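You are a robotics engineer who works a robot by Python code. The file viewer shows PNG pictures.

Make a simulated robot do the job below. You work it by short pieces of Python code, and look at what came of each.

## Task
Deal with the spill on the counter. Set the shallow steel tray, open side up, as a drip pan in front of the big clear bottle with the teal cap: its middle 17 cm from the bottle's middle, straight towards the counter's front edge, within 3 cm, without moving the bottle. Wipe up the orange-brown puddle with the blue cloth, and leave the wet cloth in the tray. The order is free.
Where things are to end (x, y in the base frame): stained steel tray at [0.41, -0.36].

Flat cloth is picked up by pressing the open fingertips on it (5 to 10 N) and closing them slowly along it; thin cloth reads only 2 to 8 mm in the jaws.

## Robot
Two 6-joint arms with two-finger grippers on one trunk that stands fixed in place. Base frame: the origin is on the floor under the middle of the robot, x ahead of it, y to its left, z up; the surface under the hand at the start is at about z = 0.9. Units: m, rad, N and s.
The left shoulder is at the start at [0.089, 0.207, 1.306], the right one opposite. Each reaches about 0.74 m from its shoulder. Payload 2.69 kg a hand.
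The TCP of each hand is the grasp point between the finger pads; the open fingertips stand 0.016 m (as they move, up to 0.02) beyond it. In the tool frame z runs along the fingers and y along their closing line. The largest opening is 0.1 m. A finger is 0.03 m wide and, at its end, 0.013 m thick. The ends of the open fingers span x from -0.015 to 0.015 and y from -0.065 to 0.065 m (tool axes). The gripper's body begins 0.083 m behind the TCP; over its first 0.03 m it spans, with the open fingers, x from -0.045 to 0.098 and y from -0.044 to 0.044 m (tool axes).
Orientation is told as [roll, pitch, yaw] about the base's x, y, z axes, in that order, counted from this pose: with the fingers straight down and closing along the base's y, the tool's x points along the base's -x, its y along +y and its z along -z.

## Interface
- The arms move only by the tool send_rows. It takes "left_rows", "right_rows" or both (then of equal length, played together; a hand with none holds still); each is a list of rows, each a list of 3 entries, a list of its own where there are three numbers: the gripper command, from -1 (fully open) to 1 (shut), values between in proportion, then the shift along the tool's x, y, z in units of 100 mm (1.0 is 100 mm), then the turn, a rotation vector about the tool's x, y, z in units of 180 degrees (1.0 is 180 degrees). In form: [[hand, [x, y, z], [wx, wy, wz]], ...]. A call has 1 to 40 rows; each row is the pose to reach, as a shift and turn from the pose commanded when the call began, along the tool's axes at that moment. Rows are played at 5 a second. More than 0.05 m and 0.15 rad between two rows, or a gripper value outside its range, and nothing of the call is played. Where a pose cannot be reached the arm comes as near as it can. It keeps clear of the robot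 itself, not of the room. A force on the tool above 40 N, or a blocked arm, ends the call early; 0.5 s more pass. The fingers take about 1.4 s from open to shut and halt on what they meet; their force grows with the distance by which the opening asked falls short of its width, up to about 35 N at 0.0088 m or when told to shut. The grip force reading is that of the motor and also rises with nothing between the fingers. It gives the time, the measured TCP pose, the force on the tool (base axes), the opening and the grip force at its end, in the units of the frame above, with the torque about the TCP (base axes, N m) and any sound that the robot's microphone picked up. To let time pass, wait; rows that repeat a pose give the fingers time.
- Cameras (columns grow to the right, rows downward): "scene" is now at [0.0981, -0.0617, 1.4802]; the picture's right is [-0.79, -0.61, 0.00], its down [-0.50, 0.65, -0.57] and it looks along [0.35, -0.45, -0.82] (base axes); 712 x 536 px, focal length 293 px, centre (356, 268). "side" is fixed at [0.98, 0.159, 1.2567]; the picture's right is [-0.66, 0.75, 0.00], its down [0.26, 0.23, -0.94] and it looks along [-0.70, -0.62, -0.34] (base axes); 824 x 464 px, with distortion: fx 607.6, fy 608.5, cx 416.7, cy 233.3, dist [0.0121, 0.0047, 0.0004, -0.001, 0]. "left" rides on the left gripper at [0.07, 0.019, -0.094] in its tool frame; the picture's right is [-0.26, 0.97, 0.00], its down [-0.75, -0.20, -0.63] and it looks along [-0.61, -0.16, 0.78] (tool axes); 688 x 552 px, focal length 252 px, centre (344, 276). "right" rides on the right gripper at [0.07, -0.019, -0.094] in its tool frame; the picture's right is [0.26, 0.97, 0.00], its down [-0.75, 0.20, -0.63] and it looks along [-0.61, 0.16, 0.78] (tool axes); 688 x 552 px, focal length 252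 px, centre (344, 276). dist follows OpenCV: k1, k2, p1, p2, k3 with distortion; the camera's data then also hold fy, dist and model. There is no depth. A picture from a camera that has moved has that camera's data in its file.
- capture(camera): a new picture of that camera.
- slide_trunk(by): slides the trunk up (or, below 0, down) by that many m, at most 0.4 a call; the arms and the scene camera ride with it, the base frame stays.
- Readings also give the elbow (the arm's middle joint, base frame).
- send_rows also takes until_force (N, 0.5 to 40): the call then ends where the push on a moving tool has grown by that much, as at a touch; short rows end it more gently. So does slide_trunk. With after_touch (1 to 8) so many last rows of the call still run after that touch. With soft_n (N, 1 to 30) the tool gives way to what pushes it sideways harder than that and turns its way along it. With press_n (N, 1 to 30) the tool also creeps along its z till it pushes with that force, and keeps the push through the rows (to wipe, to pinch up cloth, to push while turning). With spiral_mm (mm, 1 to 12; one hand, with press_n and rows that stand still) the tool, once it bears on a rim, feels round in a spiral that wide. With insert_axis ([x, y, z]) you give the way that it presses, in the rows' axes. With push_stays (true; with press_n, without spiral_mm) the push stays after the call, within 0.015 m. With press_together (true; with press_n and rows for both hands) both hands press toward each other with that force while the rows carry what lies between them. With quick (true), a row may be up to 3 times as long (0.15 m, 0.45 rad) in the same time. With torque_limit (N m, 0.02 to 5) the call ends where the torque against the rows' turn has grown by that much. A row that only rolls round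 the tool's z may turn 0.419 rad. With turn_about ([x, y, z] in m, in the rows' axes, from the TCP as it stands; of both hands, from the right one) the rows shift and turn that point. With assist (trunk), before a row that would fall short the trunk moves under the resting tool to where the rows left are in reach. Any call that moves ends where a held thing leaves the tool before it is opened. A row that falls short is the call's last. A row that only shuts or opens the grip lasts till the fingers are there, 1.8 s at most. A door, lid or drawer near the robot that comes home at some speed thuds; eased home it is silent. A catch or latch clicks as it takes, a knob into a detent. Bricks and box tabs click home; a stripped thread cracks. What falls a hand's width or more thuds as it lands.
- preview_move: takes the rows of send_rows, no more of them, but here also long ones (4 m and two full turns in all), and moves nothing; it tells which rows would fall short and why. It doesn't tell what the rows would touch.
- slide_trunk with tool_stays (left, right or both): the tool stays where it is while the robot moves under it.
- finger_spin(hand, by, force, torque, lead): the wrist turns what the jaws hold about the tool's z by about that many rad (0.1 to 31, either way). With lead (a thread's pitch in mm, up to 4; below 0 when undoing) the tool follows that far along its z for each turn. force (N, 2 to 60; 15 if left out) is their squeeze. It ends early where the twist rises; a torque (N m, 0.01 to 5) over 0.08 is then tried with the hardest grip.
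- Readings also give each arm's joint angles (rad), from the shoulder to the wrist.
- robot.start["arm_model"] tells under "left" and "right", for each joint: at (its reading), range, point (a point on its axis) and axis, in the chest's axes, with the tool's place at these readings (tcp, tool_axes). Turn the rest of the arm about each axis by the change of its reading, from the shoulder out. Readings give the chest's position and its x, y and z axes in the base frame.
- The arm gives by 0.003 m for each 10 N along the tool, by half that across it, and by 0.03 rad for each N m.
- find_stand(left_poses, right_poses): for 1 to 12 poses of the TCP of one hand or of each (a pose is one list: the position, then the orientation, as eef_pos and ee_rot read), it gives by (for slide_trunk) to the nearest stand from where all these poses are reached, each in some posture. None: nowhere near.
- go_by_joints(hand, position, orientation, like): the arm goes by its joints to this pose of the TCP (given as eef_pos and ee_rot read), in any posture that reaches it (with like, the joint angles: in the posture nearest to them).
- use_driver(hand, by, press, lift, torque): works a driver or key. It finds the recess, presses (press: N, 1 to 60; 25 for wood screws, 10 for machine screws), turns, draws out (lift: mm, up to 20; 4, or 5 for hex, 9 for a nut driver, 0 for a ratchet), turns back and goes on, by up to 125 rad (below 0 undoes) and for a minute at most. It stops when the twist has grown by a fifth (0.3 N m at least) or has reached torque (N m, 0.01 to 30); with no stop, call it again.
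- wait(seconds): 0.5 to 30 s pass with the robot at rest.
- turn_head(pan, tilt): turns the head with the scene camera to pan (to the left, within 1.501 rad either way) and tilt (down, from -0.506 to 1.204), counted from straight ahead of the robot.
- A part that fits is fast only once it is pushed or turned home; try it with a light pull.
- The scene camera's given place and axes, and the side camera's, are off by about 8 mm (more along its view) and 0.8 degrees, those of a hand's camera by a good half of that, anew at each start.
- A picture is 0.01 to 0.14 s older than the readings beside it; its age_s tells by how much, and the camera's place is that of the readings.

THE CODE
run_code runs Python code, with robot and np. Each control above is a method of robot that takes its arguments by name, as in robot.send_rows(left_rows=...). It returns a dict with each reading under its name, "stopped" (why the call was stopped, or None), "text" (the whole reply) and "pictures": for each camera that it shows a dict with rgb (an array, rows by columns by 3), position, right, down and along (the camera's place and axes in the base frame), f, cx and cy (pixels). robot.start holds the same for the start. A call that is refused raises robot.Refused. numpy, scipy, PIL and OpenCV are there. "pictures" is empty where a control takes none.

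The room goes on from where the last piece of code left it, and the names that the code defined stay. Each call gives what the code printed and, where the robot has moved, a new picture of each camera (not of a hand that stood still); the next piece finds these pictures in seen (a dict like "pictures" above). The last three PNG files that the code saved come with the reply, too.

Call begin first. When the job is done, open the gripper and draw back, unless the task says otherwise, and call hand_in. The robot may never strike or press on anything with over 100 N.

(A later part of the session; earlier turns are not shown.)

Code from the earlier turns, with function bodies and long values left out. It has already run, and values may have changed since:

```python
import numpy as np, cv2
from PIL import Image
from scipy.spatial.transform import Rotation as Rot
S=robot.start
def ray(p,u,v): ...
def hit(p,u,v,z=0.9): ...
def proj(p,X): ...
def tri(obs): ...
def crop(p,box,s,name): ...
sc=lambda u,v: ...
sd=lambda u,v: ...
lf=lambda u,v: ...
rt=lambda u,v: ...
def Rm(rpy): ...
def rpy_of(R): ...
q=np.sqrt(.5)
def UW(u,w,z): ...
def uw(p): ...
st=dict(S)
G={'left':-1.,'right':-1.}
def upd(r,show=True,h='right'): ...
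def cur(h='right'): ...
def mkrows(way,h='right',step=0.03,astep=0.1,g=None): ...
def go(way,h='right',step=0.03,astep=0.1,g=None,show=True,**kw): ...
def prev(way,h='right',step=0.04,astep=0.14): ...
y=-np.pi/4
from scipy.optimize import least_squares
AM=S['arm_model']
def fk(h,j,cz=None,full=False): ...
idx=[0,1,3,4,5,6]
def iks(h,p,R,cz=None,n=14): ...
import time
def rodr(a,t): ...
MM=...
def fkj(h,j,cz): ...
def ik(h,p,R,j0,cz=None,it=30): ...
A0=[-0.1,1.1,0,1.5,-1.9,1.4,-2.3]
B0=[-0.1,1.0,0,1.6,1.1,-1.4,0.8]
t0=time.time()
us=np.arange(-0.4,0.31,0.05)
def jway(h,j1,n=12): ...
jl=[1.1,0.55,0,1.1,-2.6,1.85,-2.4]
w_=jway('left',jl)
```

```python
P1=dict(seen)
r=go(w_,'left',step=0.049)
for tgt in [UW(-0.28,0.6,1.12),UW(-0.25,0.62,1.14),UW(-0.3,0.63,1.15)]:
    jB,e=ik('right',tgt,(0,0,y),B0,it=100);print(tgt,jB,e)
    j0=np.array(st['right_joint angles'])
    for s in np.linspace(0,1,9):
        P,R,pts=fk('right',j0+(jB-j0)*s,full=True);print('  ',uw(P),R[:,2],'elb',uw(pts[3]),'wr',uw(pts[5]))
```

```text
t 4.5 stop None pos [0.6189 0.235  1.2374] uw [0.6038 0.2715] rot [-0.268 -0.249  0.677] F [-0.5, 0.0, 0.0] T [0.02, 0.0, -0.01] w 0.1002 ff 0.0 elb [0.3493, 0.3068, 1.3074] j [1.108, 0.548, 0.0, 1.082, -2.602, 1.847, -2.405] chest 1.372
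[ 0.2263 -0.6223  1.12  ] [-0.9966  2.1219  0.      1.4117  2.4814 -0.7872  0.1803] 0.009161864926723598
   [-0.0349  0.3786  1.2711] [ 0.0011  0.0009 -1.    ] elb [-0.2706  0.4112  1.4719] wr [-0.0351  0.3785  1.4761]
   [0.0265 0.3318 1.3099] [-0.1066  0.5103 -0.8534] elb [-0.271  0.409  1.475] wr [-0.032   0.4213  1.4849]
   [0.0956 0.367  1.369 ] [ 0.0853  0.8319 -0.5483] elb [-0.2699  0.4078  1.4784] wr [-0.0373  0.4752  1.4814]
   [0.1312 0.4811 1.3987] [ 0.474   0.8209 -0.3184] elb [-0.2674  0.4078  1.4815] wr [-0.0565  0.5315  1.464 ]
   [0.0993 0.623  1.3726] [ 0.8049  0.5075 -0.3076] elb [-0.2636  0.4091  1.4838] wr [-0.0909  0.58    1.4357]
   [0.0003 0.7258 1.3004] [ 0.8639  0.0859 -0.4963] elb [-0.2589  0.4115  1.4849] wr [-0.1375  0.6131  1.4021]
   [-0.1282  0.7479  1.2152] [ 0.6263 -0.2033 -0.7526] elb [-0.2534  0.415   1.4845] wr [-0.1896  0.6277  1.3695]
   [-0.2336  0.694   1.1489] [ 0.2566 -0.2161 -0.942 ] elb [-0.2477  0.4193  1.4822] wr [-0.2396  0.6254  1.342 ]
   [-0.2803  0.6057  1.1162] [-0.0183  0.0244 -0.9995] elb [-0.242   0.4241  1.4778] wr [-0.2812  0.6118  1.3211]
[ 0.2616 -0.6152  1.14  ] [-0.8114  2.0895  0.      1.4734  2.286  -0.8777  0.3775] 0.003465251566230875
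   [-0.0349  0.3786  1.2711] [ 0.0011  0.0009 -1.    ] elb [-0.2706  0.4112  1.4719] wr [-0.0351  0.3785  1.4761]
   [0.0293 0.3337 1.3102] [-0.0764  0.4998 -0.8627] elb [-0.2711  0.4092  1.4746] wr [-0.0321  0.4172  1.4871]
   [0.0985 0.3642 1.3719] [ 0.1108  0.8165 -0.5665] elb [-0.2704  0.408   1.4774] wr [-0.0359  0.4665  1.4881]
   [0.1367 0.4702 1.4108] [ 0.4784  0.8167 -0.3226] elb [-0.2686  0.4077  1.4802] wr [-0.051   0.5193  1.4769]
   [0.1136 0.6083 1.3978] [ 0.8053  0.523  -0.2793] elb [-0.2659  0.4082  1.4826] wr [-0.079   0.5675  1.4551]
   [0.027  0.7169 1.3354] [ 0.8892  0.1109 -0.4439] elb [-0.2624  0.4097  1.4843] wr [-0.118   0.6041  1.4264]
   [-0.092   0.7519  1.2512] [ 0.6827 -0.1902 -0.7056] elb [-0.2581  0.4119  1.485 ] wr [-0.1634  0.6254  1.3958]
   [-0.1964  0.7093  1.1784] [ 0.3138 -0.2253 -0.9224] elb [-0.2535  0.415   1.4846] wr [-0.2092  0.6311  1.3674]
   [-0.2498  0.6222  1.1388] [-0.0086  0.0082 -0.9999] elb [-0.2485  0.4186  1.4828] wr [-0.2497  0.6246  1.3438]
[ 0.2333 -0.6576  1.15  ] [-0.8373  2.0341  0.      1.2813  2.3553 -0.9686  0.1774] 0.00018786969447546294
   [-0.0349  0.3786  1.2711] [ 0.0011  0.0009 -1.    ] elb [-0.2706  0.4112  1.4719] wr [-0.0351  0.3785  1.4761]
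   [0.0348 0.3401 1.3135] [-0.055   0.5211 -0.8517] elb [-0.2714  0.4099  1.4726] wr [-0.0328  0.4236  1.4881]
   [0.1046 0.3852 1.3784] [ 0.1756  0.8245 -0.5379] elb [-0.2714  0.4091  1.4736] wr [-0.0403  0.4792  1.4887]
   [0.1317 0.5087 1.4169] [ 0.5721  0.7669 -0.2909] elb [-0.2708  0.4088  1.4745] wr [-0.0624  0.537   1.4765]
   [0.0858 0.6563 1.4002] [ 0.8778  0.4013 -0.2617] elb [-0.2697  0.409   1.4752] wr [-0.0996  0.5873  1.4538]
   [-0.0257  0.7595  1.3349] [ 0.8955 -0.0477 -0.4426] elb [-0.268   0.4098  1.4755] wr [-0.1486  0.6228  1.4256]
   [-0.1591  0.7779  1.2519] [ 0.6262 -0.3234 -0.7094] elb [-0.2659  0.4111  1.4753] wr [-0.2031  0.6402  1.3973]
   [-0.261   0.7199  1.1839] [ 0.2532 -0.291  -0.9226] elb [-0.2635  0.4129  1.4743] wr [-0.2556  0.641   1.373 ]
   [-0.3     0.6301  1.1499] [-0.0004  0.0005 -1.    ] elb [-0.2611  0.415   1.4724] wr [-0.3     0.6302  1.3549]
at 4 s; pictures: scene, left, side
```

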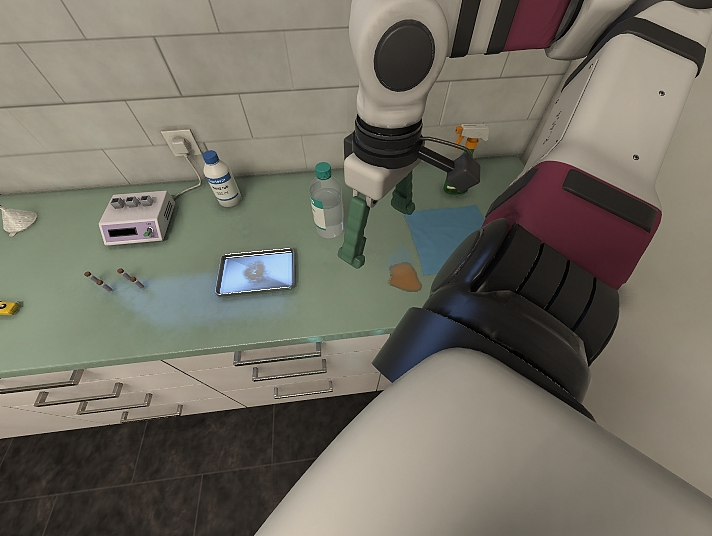

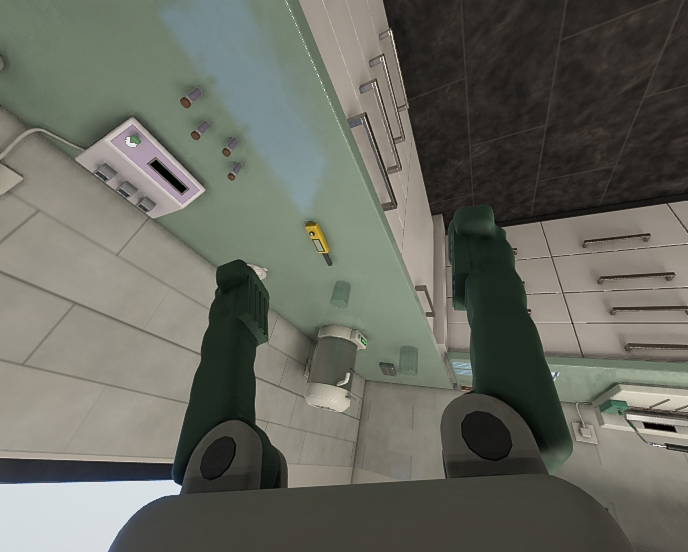

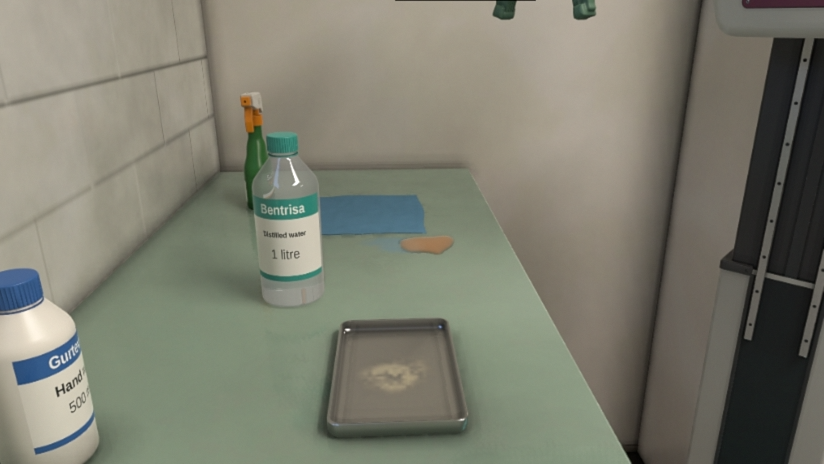

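```python
r=upd(robot.turn_head(pan=-0.6,tilt=0.2))
```

```text
t 6.0 stop None pos [ 0.2428 -0.2921  1.2703] uw [-0.0349  0.3782] rot [ 0.003  0.    -0.001] F [-0.3, 0.0, 0.4] T [0.0, 0.01, 0.02] w 0.0999 ff 0.0 elb [0.101, -0.4834, 1.4714] j [0.276, 1.897, 0.0, 2.328, -1.147, 1.539, -2.353] chest 1.3719
at 6 s; pictures: scene, side
```

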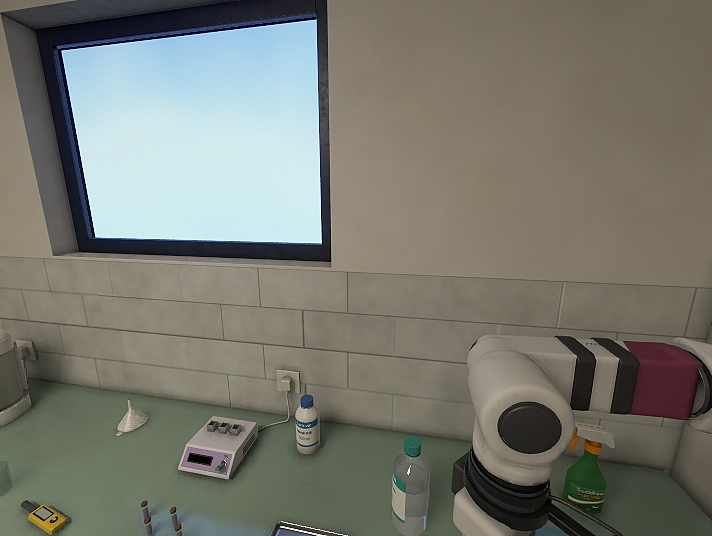

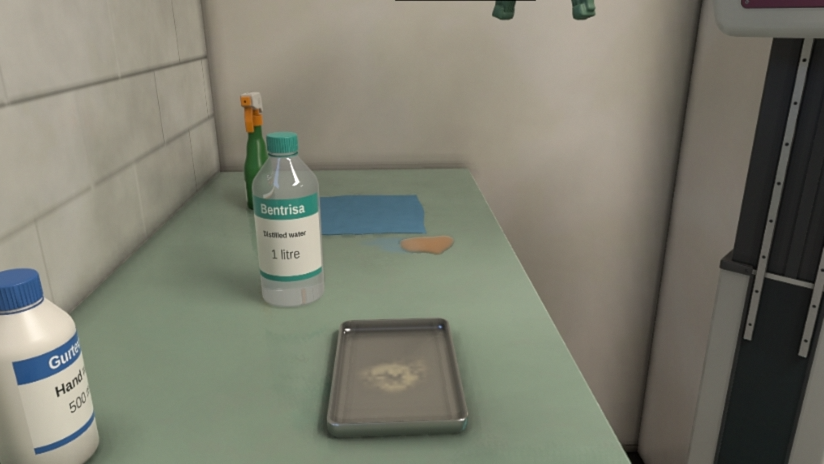

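```python
upd(robot.turn_head(pan=-0.85,tilt=0.95),False)
j0=np.array(st['right_joint angles'])
for s in [0.4,0.78,1.0]:
    jj=j0+(jB-j0)*s;P,R=fk('right',jj)
    r=upd(robot.go_by_joints(hand='right',position=P.tolist(),orientation=rpy_of(R).tolist(),like=jj.tolist()))
    if r['stopped'] or np.abs(np.array(st['right_joint angles'])-jj).max()>0.35: print('differs',jj);break
```

```text
t 9.7 stop None pos [ 0.4728 -0.2895  1.4179] uw [0.1296 0.539 ] rot [-0.862  1.153  3.071] F [0.3, -0.1, 0.7] T [0.0, 0.02, -0.02] w 0.0999 ff 0.0 elb [0.0972, -0.4798, 1.4762] j [-0.176, 1.96, 0.0, 1.908, 0.274, 0.543, -1.358] chest 1.372
t 11.9 stop None pos [ 0.4112 -0.6776  1.2335] uw [-0.1884  0.7699] rot [-0.637 -0.304  0.622] F [0.1, 0.6, -0.4] T [-0.03, -0.02, -0.01] w 0.0999 ff 0.1 elb [0.1002, -0.4803, 1.4735] j [-0.59, 1.991, 0.0, 1.518, 1.555, -0.414, -0.356] chest 1.3749
t 13.5 stop None pos [ 0.2334 -0.6577  1.1521] uw [-0.3     0.6301] rot [ 0.003  0.    -0.783] F [-0.2, 0.1, 0.0] T [0.02, -0.02, 0.01] w 0.0999 ff 0.2 elb [0.1199, -0.4735, 1.4796] j [-0.908, 2.082, 0.0, 1.251, 2.461, -0.946, 0.113] chest 1.3732
at 13 s; pictures: scene, right, side
```

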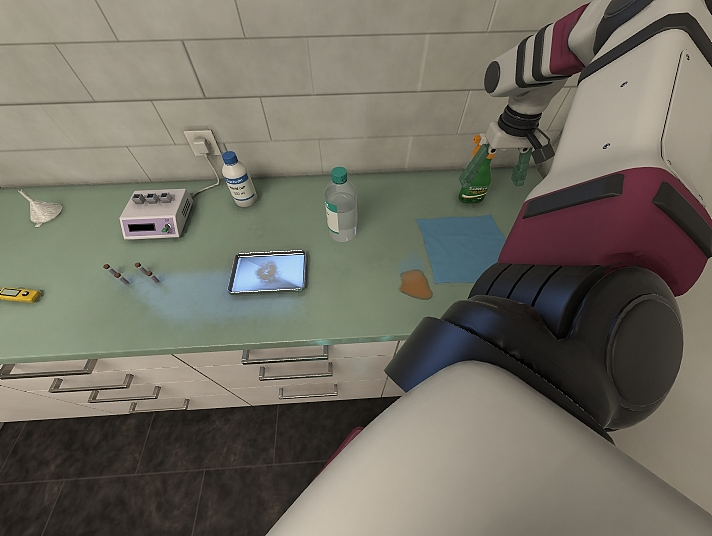

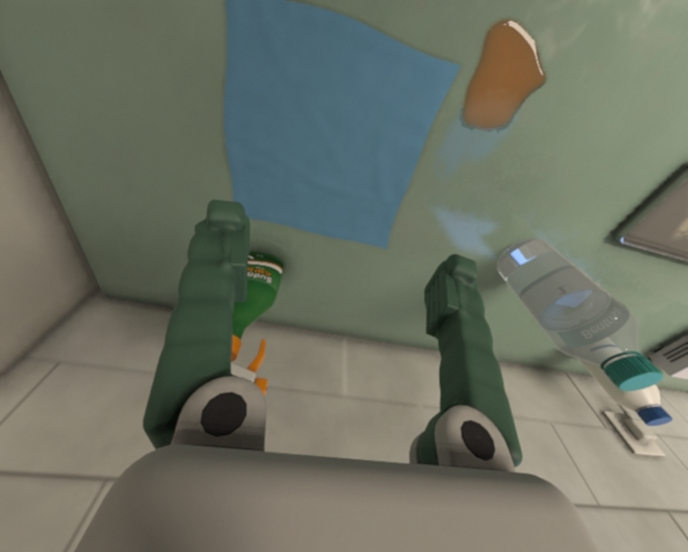

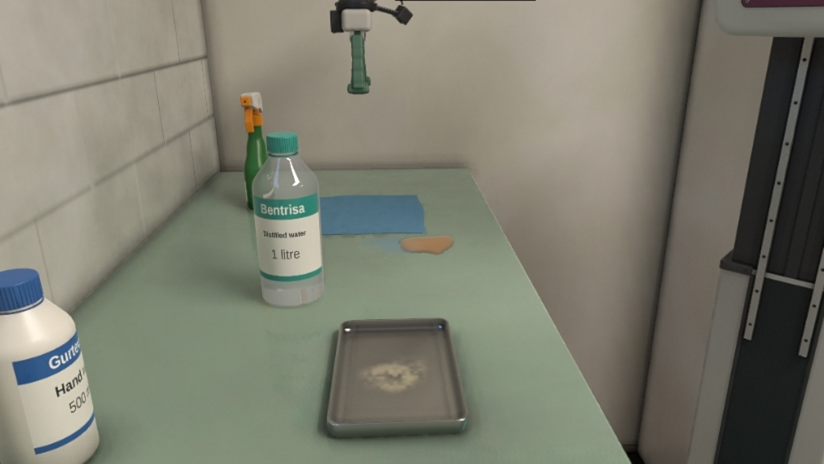

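```python
P2=dict(seen)
p=P2['right']
print('cloth',[uw(hit(p,u,v))[:2] for u,v in [(460,64),(388,248),(236,213),(226,0),(226,120)]])
print('puddle',[uw(hit(p,u,v))[:2] for u,v in [(508,20),(533,38),(545,80),(522,102),(506,128),(466,126),(464,100),(487,35)]])
print('spray',uw(hit(p,262,252)),uw(hit(p,282,265)))
print('bottle',[uw(hit(p,u,v))[:2] for u,v in [(498,265),(505,248),(535,238),(553,246)]])
for o in [[(p,634,372),(P1['left'],14,286),(P2['scene'],339,172),(P2['side'],282,135)],[(p,634,372),(P1['left'],14,286)]]:
    X,e=tri(o);print(X,uw(X),e)
def topview(p,name,u0=-0.5,u1=0.4,w0=0.35,w1=0.9,z=0.9,s=1400):
    U,W=np.meshgrid(np.arange(u1,u0,-1/s),np.arange(w1,w0,-1/s))
    X=np.stack([q*(U+W),q*(U-W),np.full_like(U,z)],-1)-p['position']
    a,b,c=X@p['right'],X@p['down'],X@p['along'];c=np.where(c>0.01,c,1e-6);a=a/c;b=b/c
    if p.get('dist') is not None:
        k=p['dist'];r2=a*a+b*b;f=1+k[0]*r2+k[1]*r2*r2
        a,b=a*f+2*k[2]*a*b+k[3]*(r2+2*a*a),b*f+k[2]*(r2+2*b*b)+2*k[3]*a*b
    im=cv2.remap(p['rgb'],(p['cx']+p['f']*a).astype('f4'),(p['cy']+p.get('fy',p['f'])*b).astype('f4'),cv2.INTER_CUBIC)
    im=np.ascontiguousarray(im)
    for u in np.arange(np.ceil(u0*20)/20,u1,0.05):
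        x=int(round((u1-u)*s));cv2.putText(im,'%.2f'%u,(x-18,14),0,0.45,(255,255,0),1)
        for w in np.arange(np.ceil(w0*20)/20,w1,0.05):
            cv2.drawMarker(im,(x,int(round((w1-w)*s))),(255,255,255),cv2.MARKER_CROSS,7,1)
    for w in np.arange(np.ceil(w0*20)/20,w1,0.05): cv2.putText(im,'%.2f'%w,(2,int((w1-w)*s)+4),0,0.45,(255,255,0),1)
    if name: Image.fromarray(im).save(name)
    return im
topview(p,'a.png');topview(P2['scene'],'b.png');topview(P1['left'],'c.png',z=0.915);
```

```text
cloth [array([-0.2007,  0.5214]), array([-0.1901,  0.7554]), array([-0.4279,  0.7562]), array([-0.4372,  0.5378]), array([-0.4394,  0.6381])]
puddle [array([-0.1732,  0.4801]), array([-0.1406,  0.4844]), array([-0.104 ,  0.5091]), array([-0.1146,  0.5324]), array([-0.1154,  0.5594]), array([-0.1631,  0.57  ]), array([-0.1794,  0.548 ]), array([-0.1866,  0.4946])]
spray [-0.3868  0.8159  0.9   ] [-0.3523  0.8341  0.9   ]
bottle [array([0.0048, 0.739 ]), array([-0.0059,  0.7063]), array([0.028 , 0.6779]), array([0.067 , 0.6829])]
[ 0.5304 -0.4789  1.1114] [0.0364 0.7137 1.1114] [0.0042, 0.0106, 0.0132, 0.0098]
[ 0.5383 -0.4772  1.1039] [0.0432 0.718  1.1039] [0.0004, 0.0004]
at 13 s; pictures: a.png, b.png, c.png
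```

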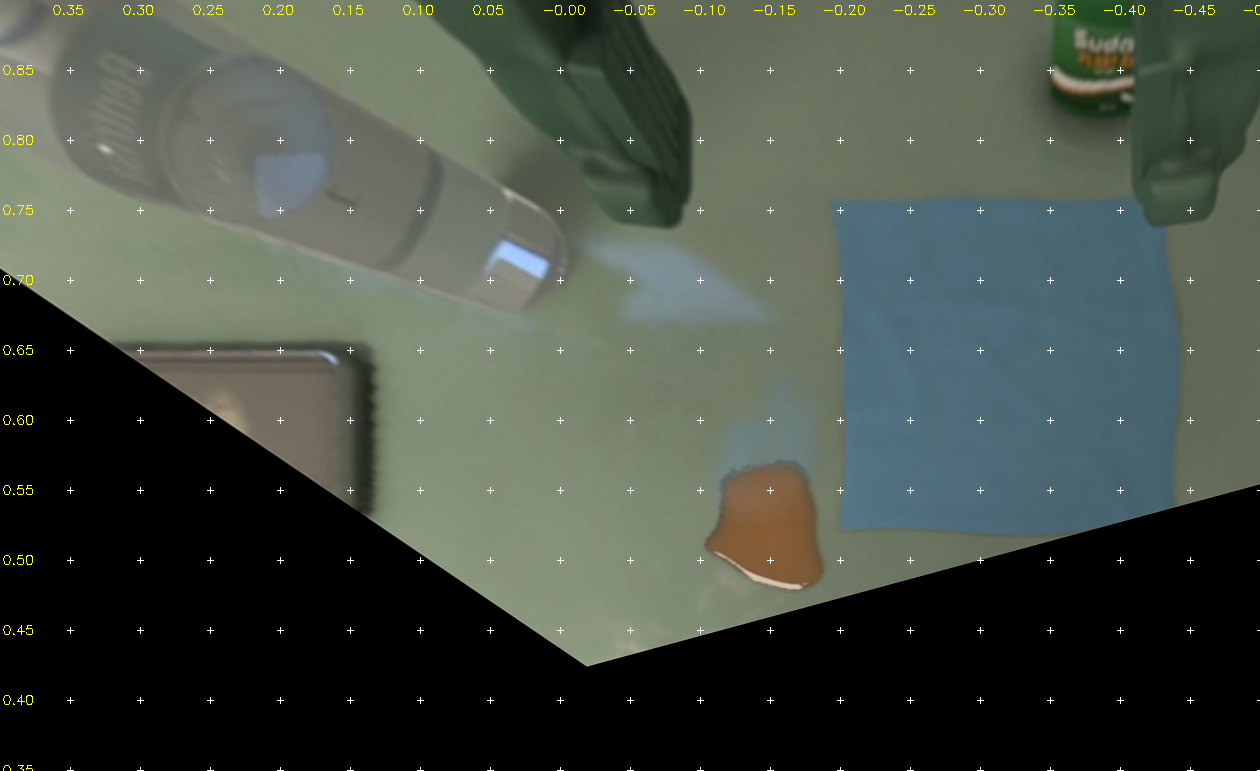

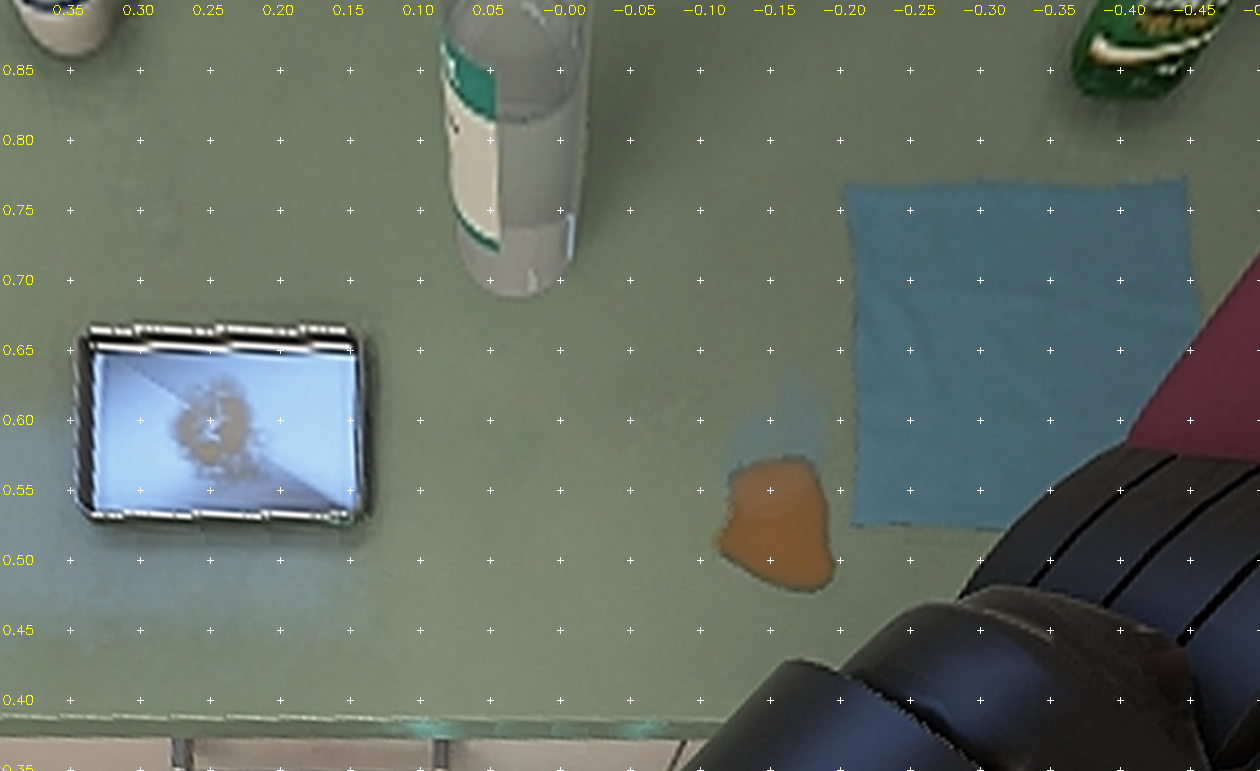

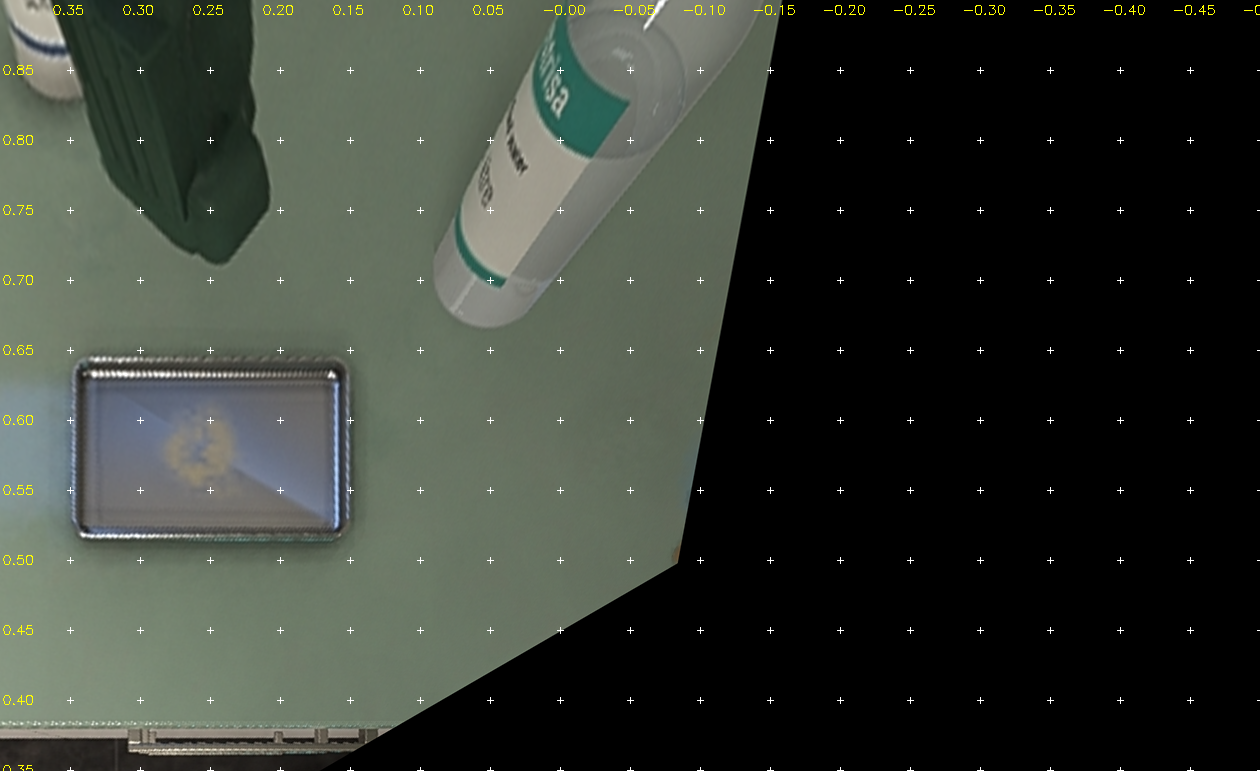

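```python
def chk(way,cz=None,h='right',step=0.02):
    j=np.array(st[h+'_joint angles']);pp,Rp=cur(h)
    for p,R in way:
        R=Rp if R is None else (Rm(R) if np.shape(R)==(3,) else R)
        rv=Rot.from_matrix(Rp.T@R).as_rotvec();n=max(1,int(np.ceil(max(np.linalg.norm(p-pp)/step,np.linalg.norm(rv)/0.1))));worst=0
        for i in range(1,n+1):
            j,e=ik(h,pp+(p-pp)*i/n,Rp@Rot.from_rotvec(rv*i/n).as_matrix(),j,cz);worst=max(worst,e)
        print(uw(p),j.round(2),'err %.4f'%worst,'elb',uw(fk(h,j,cz,True)[2][3]).round(2))
        pp,Rp=p,R
D=(0,0,y)
way=[(UW(-0.318,0.636,1.04),D)]
chk(way)
rr=robot.preview_move(right_rows=mkrows(way,step=0.02));print(rr['text'])
if 'every row' in rr['text']:
    go(way,step=0.02)
    upd(robot.slide_trunk(by=-0.08))
    chk([(UW(-0.318,0.636,0.91),D)])
```

```text
[-0.318  0.636  1.04 ] [-0.2   1.35  0.    1.15  1.46 -1.31  0.29] err 0.0001 elb [-0.3   0.39  1.31]
every row is in reach
t 15.1 stop None pos [ 0.226  -0.6752  1.0391] uw [-0.3176  0.6372] rot [ 0.     0.003 -0.788] F [-0.3, -0.3, 0.9] T [0.02, 0.02, -0.04] w 0.0999 ff 0.1 elb [0.0674, -0.4932, 1.3093] j [-0.192, 1.346, 0.0, 1.14, 1.445, -1.314, 0.298] chest 1.375
t 16.6 stop None pos [ 0.2256 -0.6743  0.9599] uw [-0.3173  0.6363] rot [-0.002  0.001 -0.788] F [-0.2, -0.3, 0.1] T [0.05, 0.03, 0.0] w 0.0999 ff 0.0 elb [0.061, -0.4934, 1.2257] j [-0.204, 1.361, 0.0, 1.154, 1.461, -1.312, 0.305] chest 1.2913
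[-0.318  0.636  0.91 ] [-0.06  1.19  0.    0.97  1.29 -1.31  0.19] err 0.0000 elb [-0.28  0.4   1.18]
at 17 s; pictures: scene, right, left, side
```

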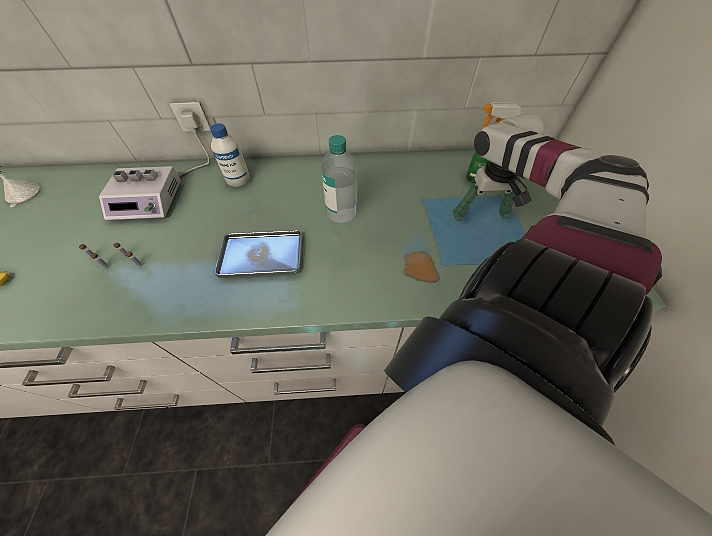

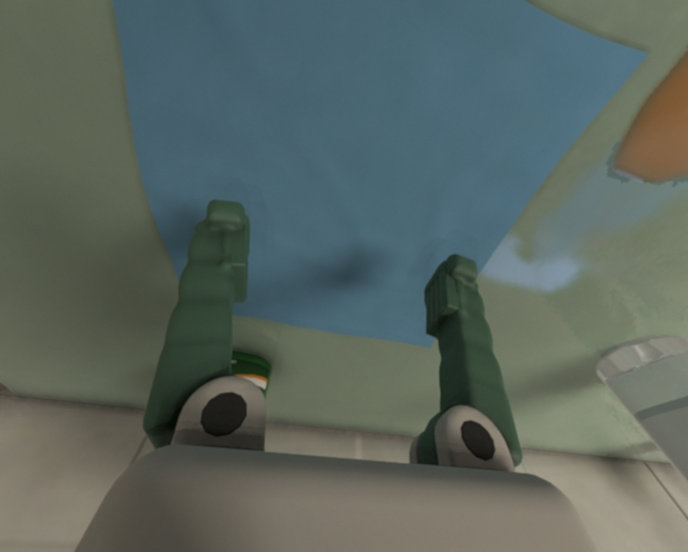

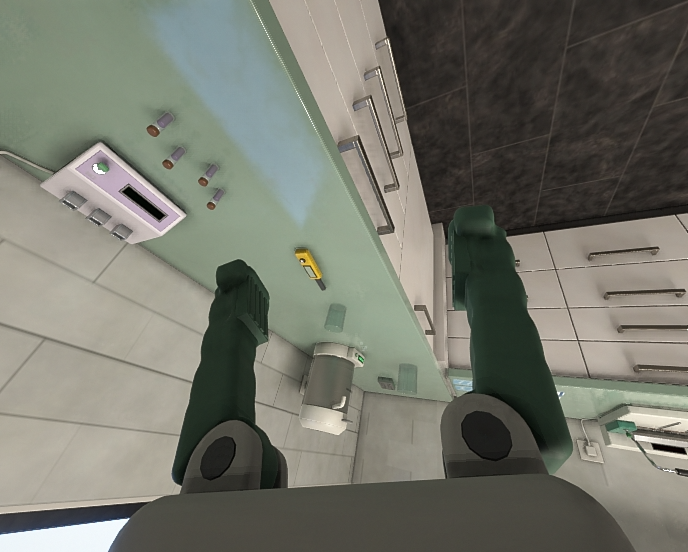

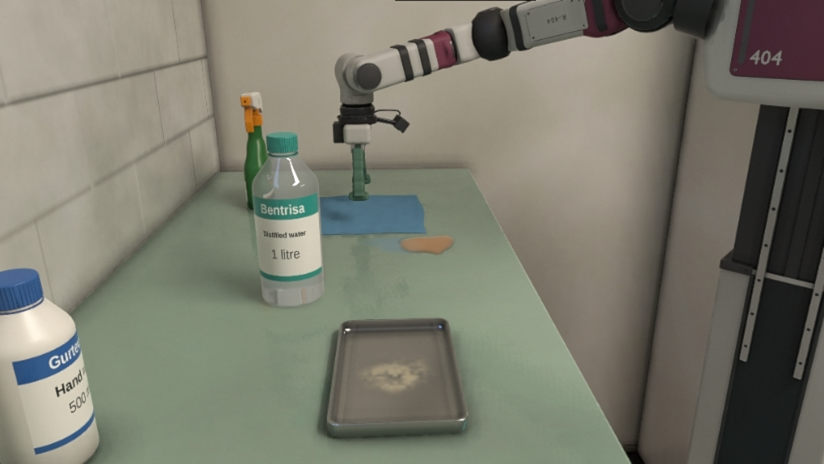

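```python
go([(UW(-0.318,0.636,0.935),D)],step=0.01)
r=go([(UW(-0.318,0.636,0.905),D)],step=0.002,until_force=4)
print(r['text'])
```

```text
t 17.7 stop None pos [ 0.2257 -0.6748  0.9361] uw [-0.3176  0.6367] rot [ 0.     0.003 -0.79 ] F [-0.2, 0.5, -0.1] T [0.0, -0.02, 0.0] w 0.0999 ff 0.2 elb [0.0723, -0.4885, 1.2063] j [-0.14, 1.272, 0.0, 1.077, 1.372, -1.316, 0.26] chest 1.2913
t 20.6 stop stopped in row 12 (right hand): the force on the tool changed by as much as was asked; the commanded pose now lies on the row's line, as far along as the tool got pos [ 0.2257 -0.6749  0.9183] uw [-0.3176  0.6368] rot [-0.002  0.003 -0.781] F [0.0, -0.1, 2.4] T [0.01, -0.03, 0.04] w 0.0999 ff 0.1 elb [0.0793, -0.4829, 1.1944] j [-0.086, 1.215, 0.0, 1.004, 1.311, -1.314, 0.208] chest 1.2912
time_s: 20.6
left_eef_pos: [0.6193, 0.2345, 1.1577]
left_ee_rot: [-0.268, -0.249, 0.677]
left_ft_force: [-0.2, -0.6, -0.1]
left_ft_torque: [-0.01, 0.02, 0.01]
left_grip_width: 0.1002
left_finger_force: 0.0
left_joint angles: [1.112, 0.548, 0.0, 1.079, -2.604, 1.847, -2.407]
left_elbow: [0.3479, 0.3047, 1.2297]
right_eef_pos: [0.2257, -0.6749, 0.9183]
right_ee_rot: [-0.002, 0.003, -0.781]
right_ft_force: [0.0, -0.1, 2.4]
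right_ft_torque: [0.01, -0.03, 0.04]
right_grip_width: 0.0999
right_finger_force: 0.1
right_joint angles: [-0.086, 1.215, 0.0, 1.004, 1.311, -1.314, 0.208]
right_elbow: [0.0793, -0.4829, 1.1944]
right joints allow a turn about the tool's z of: [2.793, -3.142]
trunk travel left (down, up): [-0.849, 0.091]
chest position: [-0.0013, -0.0009, 1.2912]
chest axes: [[1.0, 0.0, -0.0001], [0.0, 1.0, -0.0002], [0.0001, 0.0002, 1.0]]
head pan, tilt: [-0.852, 0.951]
stopped in row 12 (right hand): the force on the tool changed by as much as was asked; the commanded pose now lies on the row's line, as far along as the tool got
at 21 s; pictures: scene, right, side
```

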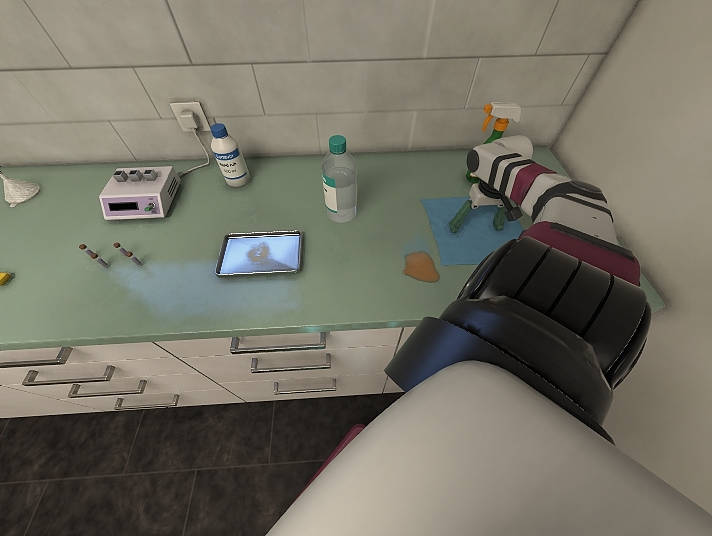

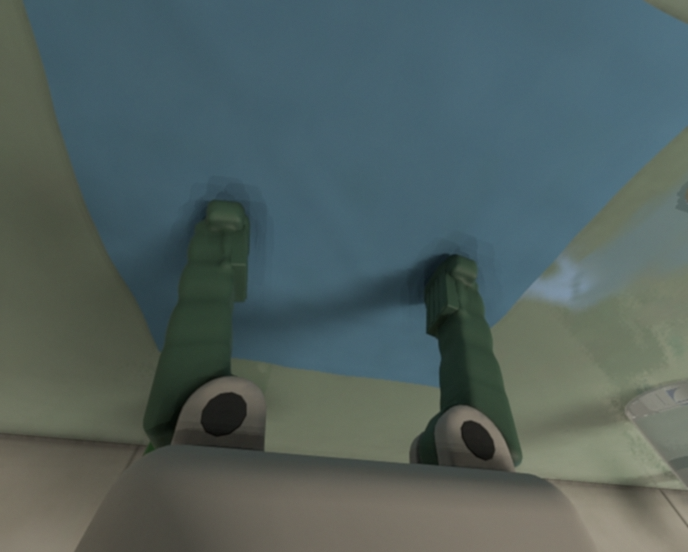

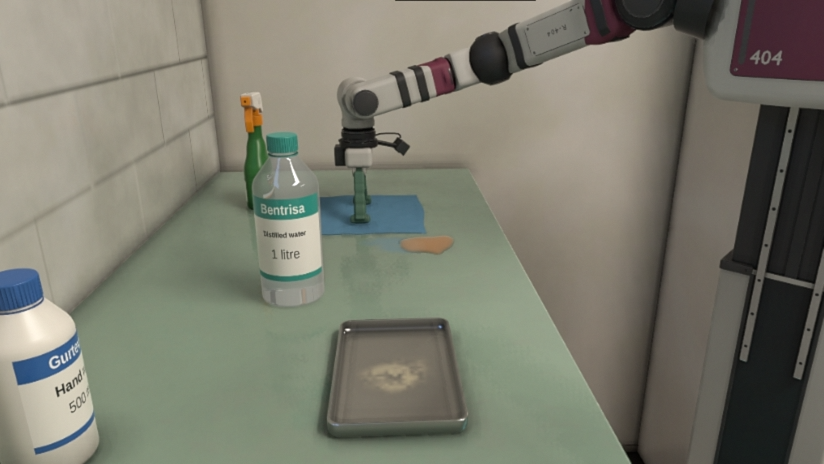

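```python
Z=[0,0,0]
rows=[[-1,Z,Z]]*5+[[float(g),Z,Z] for g in np.linspace(-1,1,26)[1:]]+[[1,Z,Z]]*4
r=upd(robot.send_rows(right_rows=rows,press_n=7));G['right']=1.
print(r['text'][-400:])
```

```text
t 87.2 stop None pos [ 0.2253 -0.6745  0.918 ] uw [-0.3176  0.6363] rot [-0.003 -0.007 -0.777] F [0.2, 1.2, 5.9] T [0.02, 0.0, 0.0] w 0.0028 ff 35.5 elb [0.0807, -0.4815, 1.1884] j [-0.089, 1.215, 0.0, 1.009, 1.309, -1.307, 0.211] chest 1.2909
028
right_finger_force: 35.5
right_joint angles: [-0.089, 1.215, 0.0, 1.009, 1.309, -1.307, 0.211]
right_elbow: [0.0807, -0.4815, 1.1884]
right joints allow a turn about the tool's z of: [2.793, -3.142]
trunk travel left (down, up): [-0.849, 0.091]
chest position: [-0.0001, 0.0009, 1.2909]
chest axes: [[1.0, 0.0001, 0.0], [-0.0001, 1.0, -0.0012], [0.0, 0.0012, 1.0]]
head pan, tilt: [-0.852, 0.951]
at 87 s; pictures: scene, right, side
```

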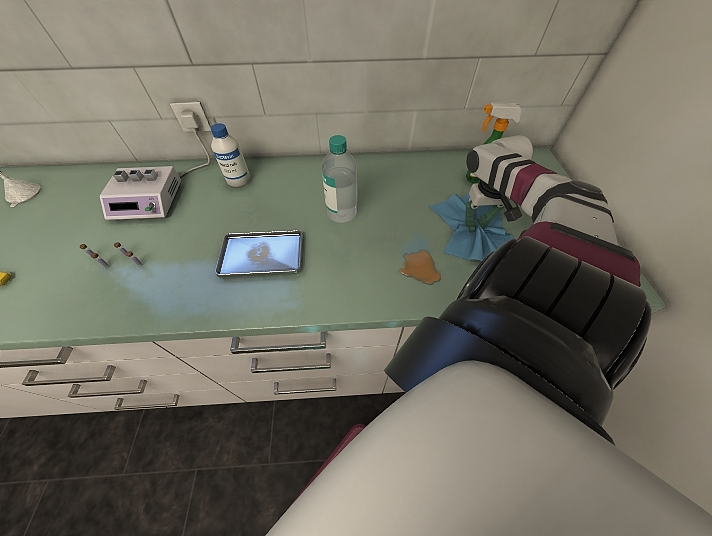

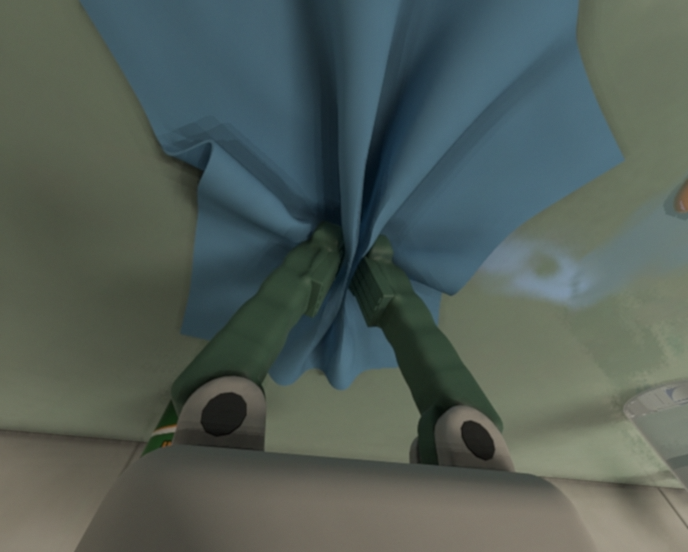

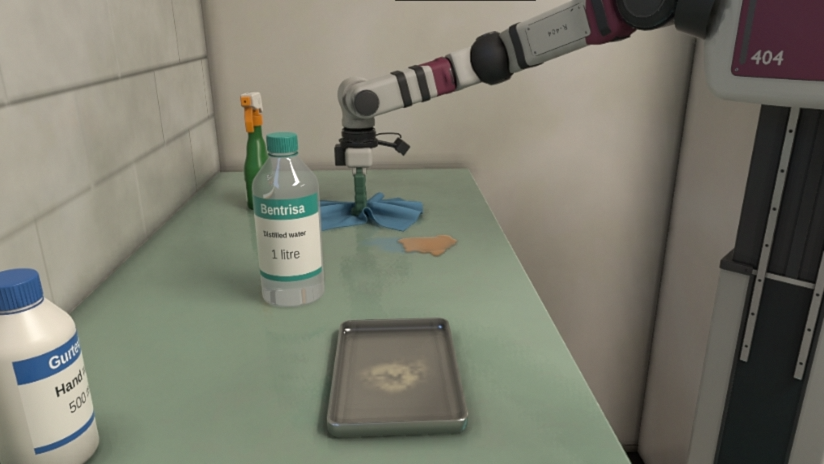

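```python
go([(UW(-0.318,0.636,0.97),D)],step=0.008)
upd(robot.slide_trunk(by=0.085))
chk([(UW(-0.25,0.62,1.085),D),(UW(-0.15,0.58,1.07),D),(UW(-0.148,0.53,1.02),D),(UW(-0.148,0.525,0.92),D)])
go([(UW(-0.27,0.625,1.085),D)],step=0.012)
```

```text
t 93.0 stop None pos [ 0.224  -0.6749  0.9659] uw [-0.3188  0.6356] rot [ 0.     0.004 -0.79 ] F [-0.1, 0.3, -0.7] T [-0.01, -0.04, 0.02] w 0.0024 ff 34.6 elb [0.0627, -0.4938, 1.2328] j [-0.209, 1.377, 0.0, 1.152, 1.484, -1.318, 0.3] chest 1.2915
t 94.8 stop None pos [ 0.2254 -0.6765  1.0498] uw [-0.319   0.6377] rot [ 0.     0.004 -0.792] F [-0.3, 0.1, 1.2] T [0.0, 0.02, 0.0] w 0.0024 ff 35.1 elb [0.065, -0.4953, 1.3168] j [-0.211, 1.379, 0.0, 1.155, 1.485, -1.316, 0.302] chest 1.3743
[-0.25   0.62   1.085] [-0.4   1.58  0.    1.55  1.61 -1.19  0.64] err 0.0000 elb [-0.31  0.39  1.38]
[-0.15  0.58  1.07] [-0.25  1.39  0.    1.91  1.33 -1.4   1.05] err 0.0000 elb [-0.31  0.39  1.32]
[-0.148  0.53   1.02 ] [-0.36  1.2   0.    2.05  1.11 -1.42  1.12] err 0.0000 elb [-0.32  0.36  1.27]
[-0.148  0.525  0.92 ] [-0.24  0.77  0.    1.75  0.76 -1.47  0.84] err 0.0000 elb [-0.27  0.31  1.17]
t 96.6 stop None pos [ 0.2493 -0.6328  1.086 ] uw [-0.2712  0.6237] rot [ 0.006  0.    -0.783] F [-1.0, 0.1, -0.1] T [0.01, -0.03, -0.02] w 0.0028 ff 33.6 elb [0.0542, -0.4984, 1.378] j [-0.407, 1.588, 0.0, 1.471, 1.658, -1.189, 0.546] chest 1.3743
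at 97 s; pictures: scene, right, left, side
```

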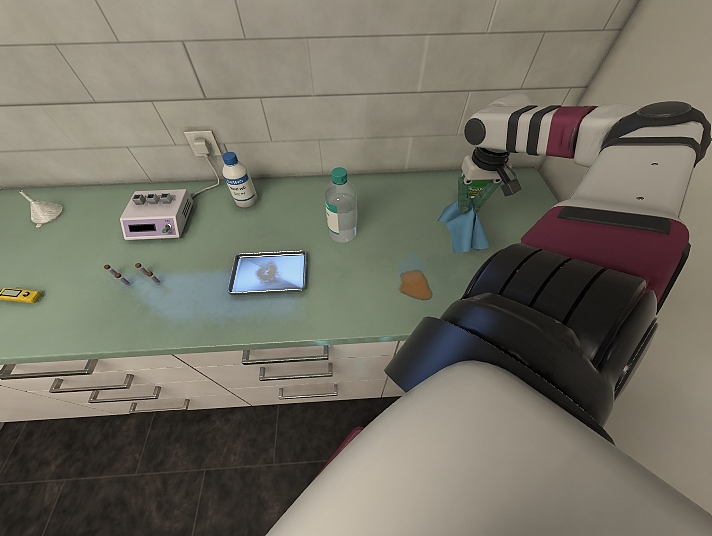

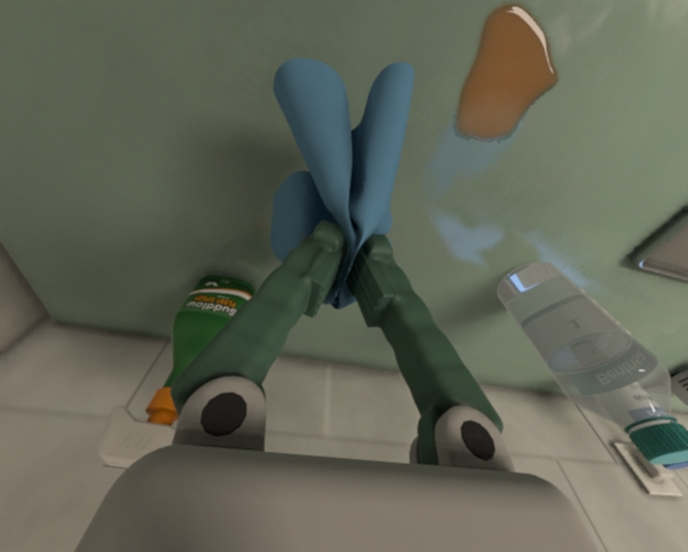

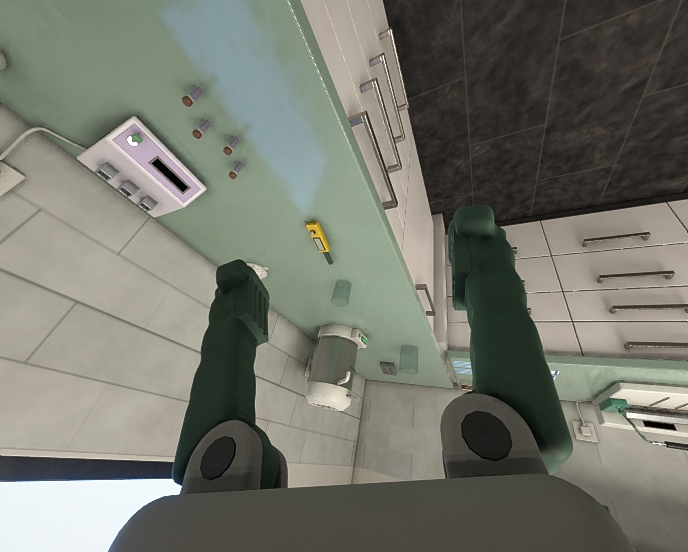

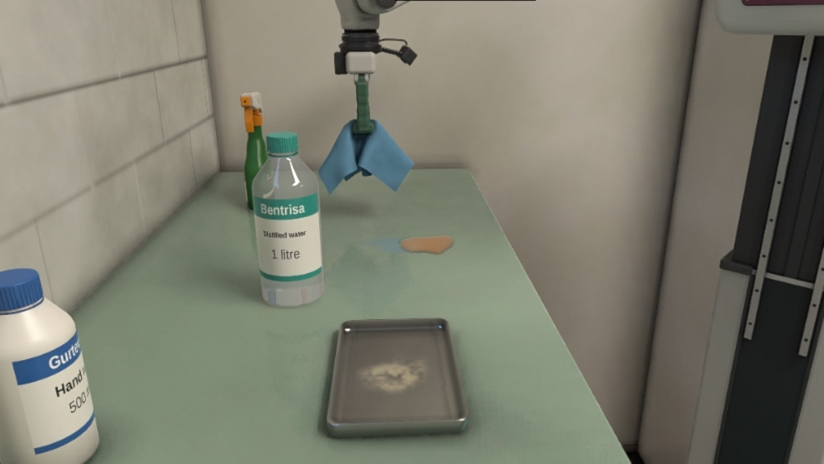

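```python
P3=dict(seen)
go([(UW(-0.16,0.58,1.07),D),(UW(-0.148,0.535,1.04),D)],step=0.012)
go([(UW(-0.148,0.525,0.94),D)],step=0.008)
r=go([(UW(-0.148,0.525,0.912),D)],step=0.002,until_force=4)
topview(P3['right'],'a.png',u0=-0.35,u1=0.1,w0=0.4,w1=0.7,s=2400);
```

```text
t 104.1 stop None pos [ 0.2739 -0.4812  1.0414] uw [-0.1466  0.5339] rot [-0.001  0.    -0.783] F [1.0, -0.1, -0.8] T [0.03, -0.05, 0.0] w 0.0023 ff 35.6 elb [0.0303, -0.4901, 1.3021] j [-0.382, 1.318, 0.0, 2.073, 1.194, -1.36, 1.164] chest 1.3743
t 107.3 stop None pos [ 0.2652 -0.4776  0.9384] uw [-0.1502  0.5252] rot [-0.007  0.003 -0.783] F [0.6, -0.4, 0.6] T [0.07, 0.02, 0.0] w 0.0023 ff 35.0 elb [0.0281, -0.4214, 1.1832] j [-0.26, 0.824, 0.0, 1.812, 0.803, -1.494, 0.883] chest 1.3743
t 109.9 stop stopped in row 10 (right hand): the force on the tool changed by as much as was asked; the commanded pose now lies on the row's line, as far along as the tool got pos [ 0.2671 -0.4767  0.924 ] uw [-0.1482  0.5259] rot [ 0.002  0.004 -0.793] F [-0.3, -0.1, 2.6] T [-0.02, 0.02, -0.01] w 0.0028 ff 35.1 elb [0.0308, -0.4158, 1.1732] j [-0.237, 0.78, 0.0, 1.754, 0.771, -1.475, 0.85] chest 1.3742
at 110 s; pictures: scene, right, side, a.png
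```

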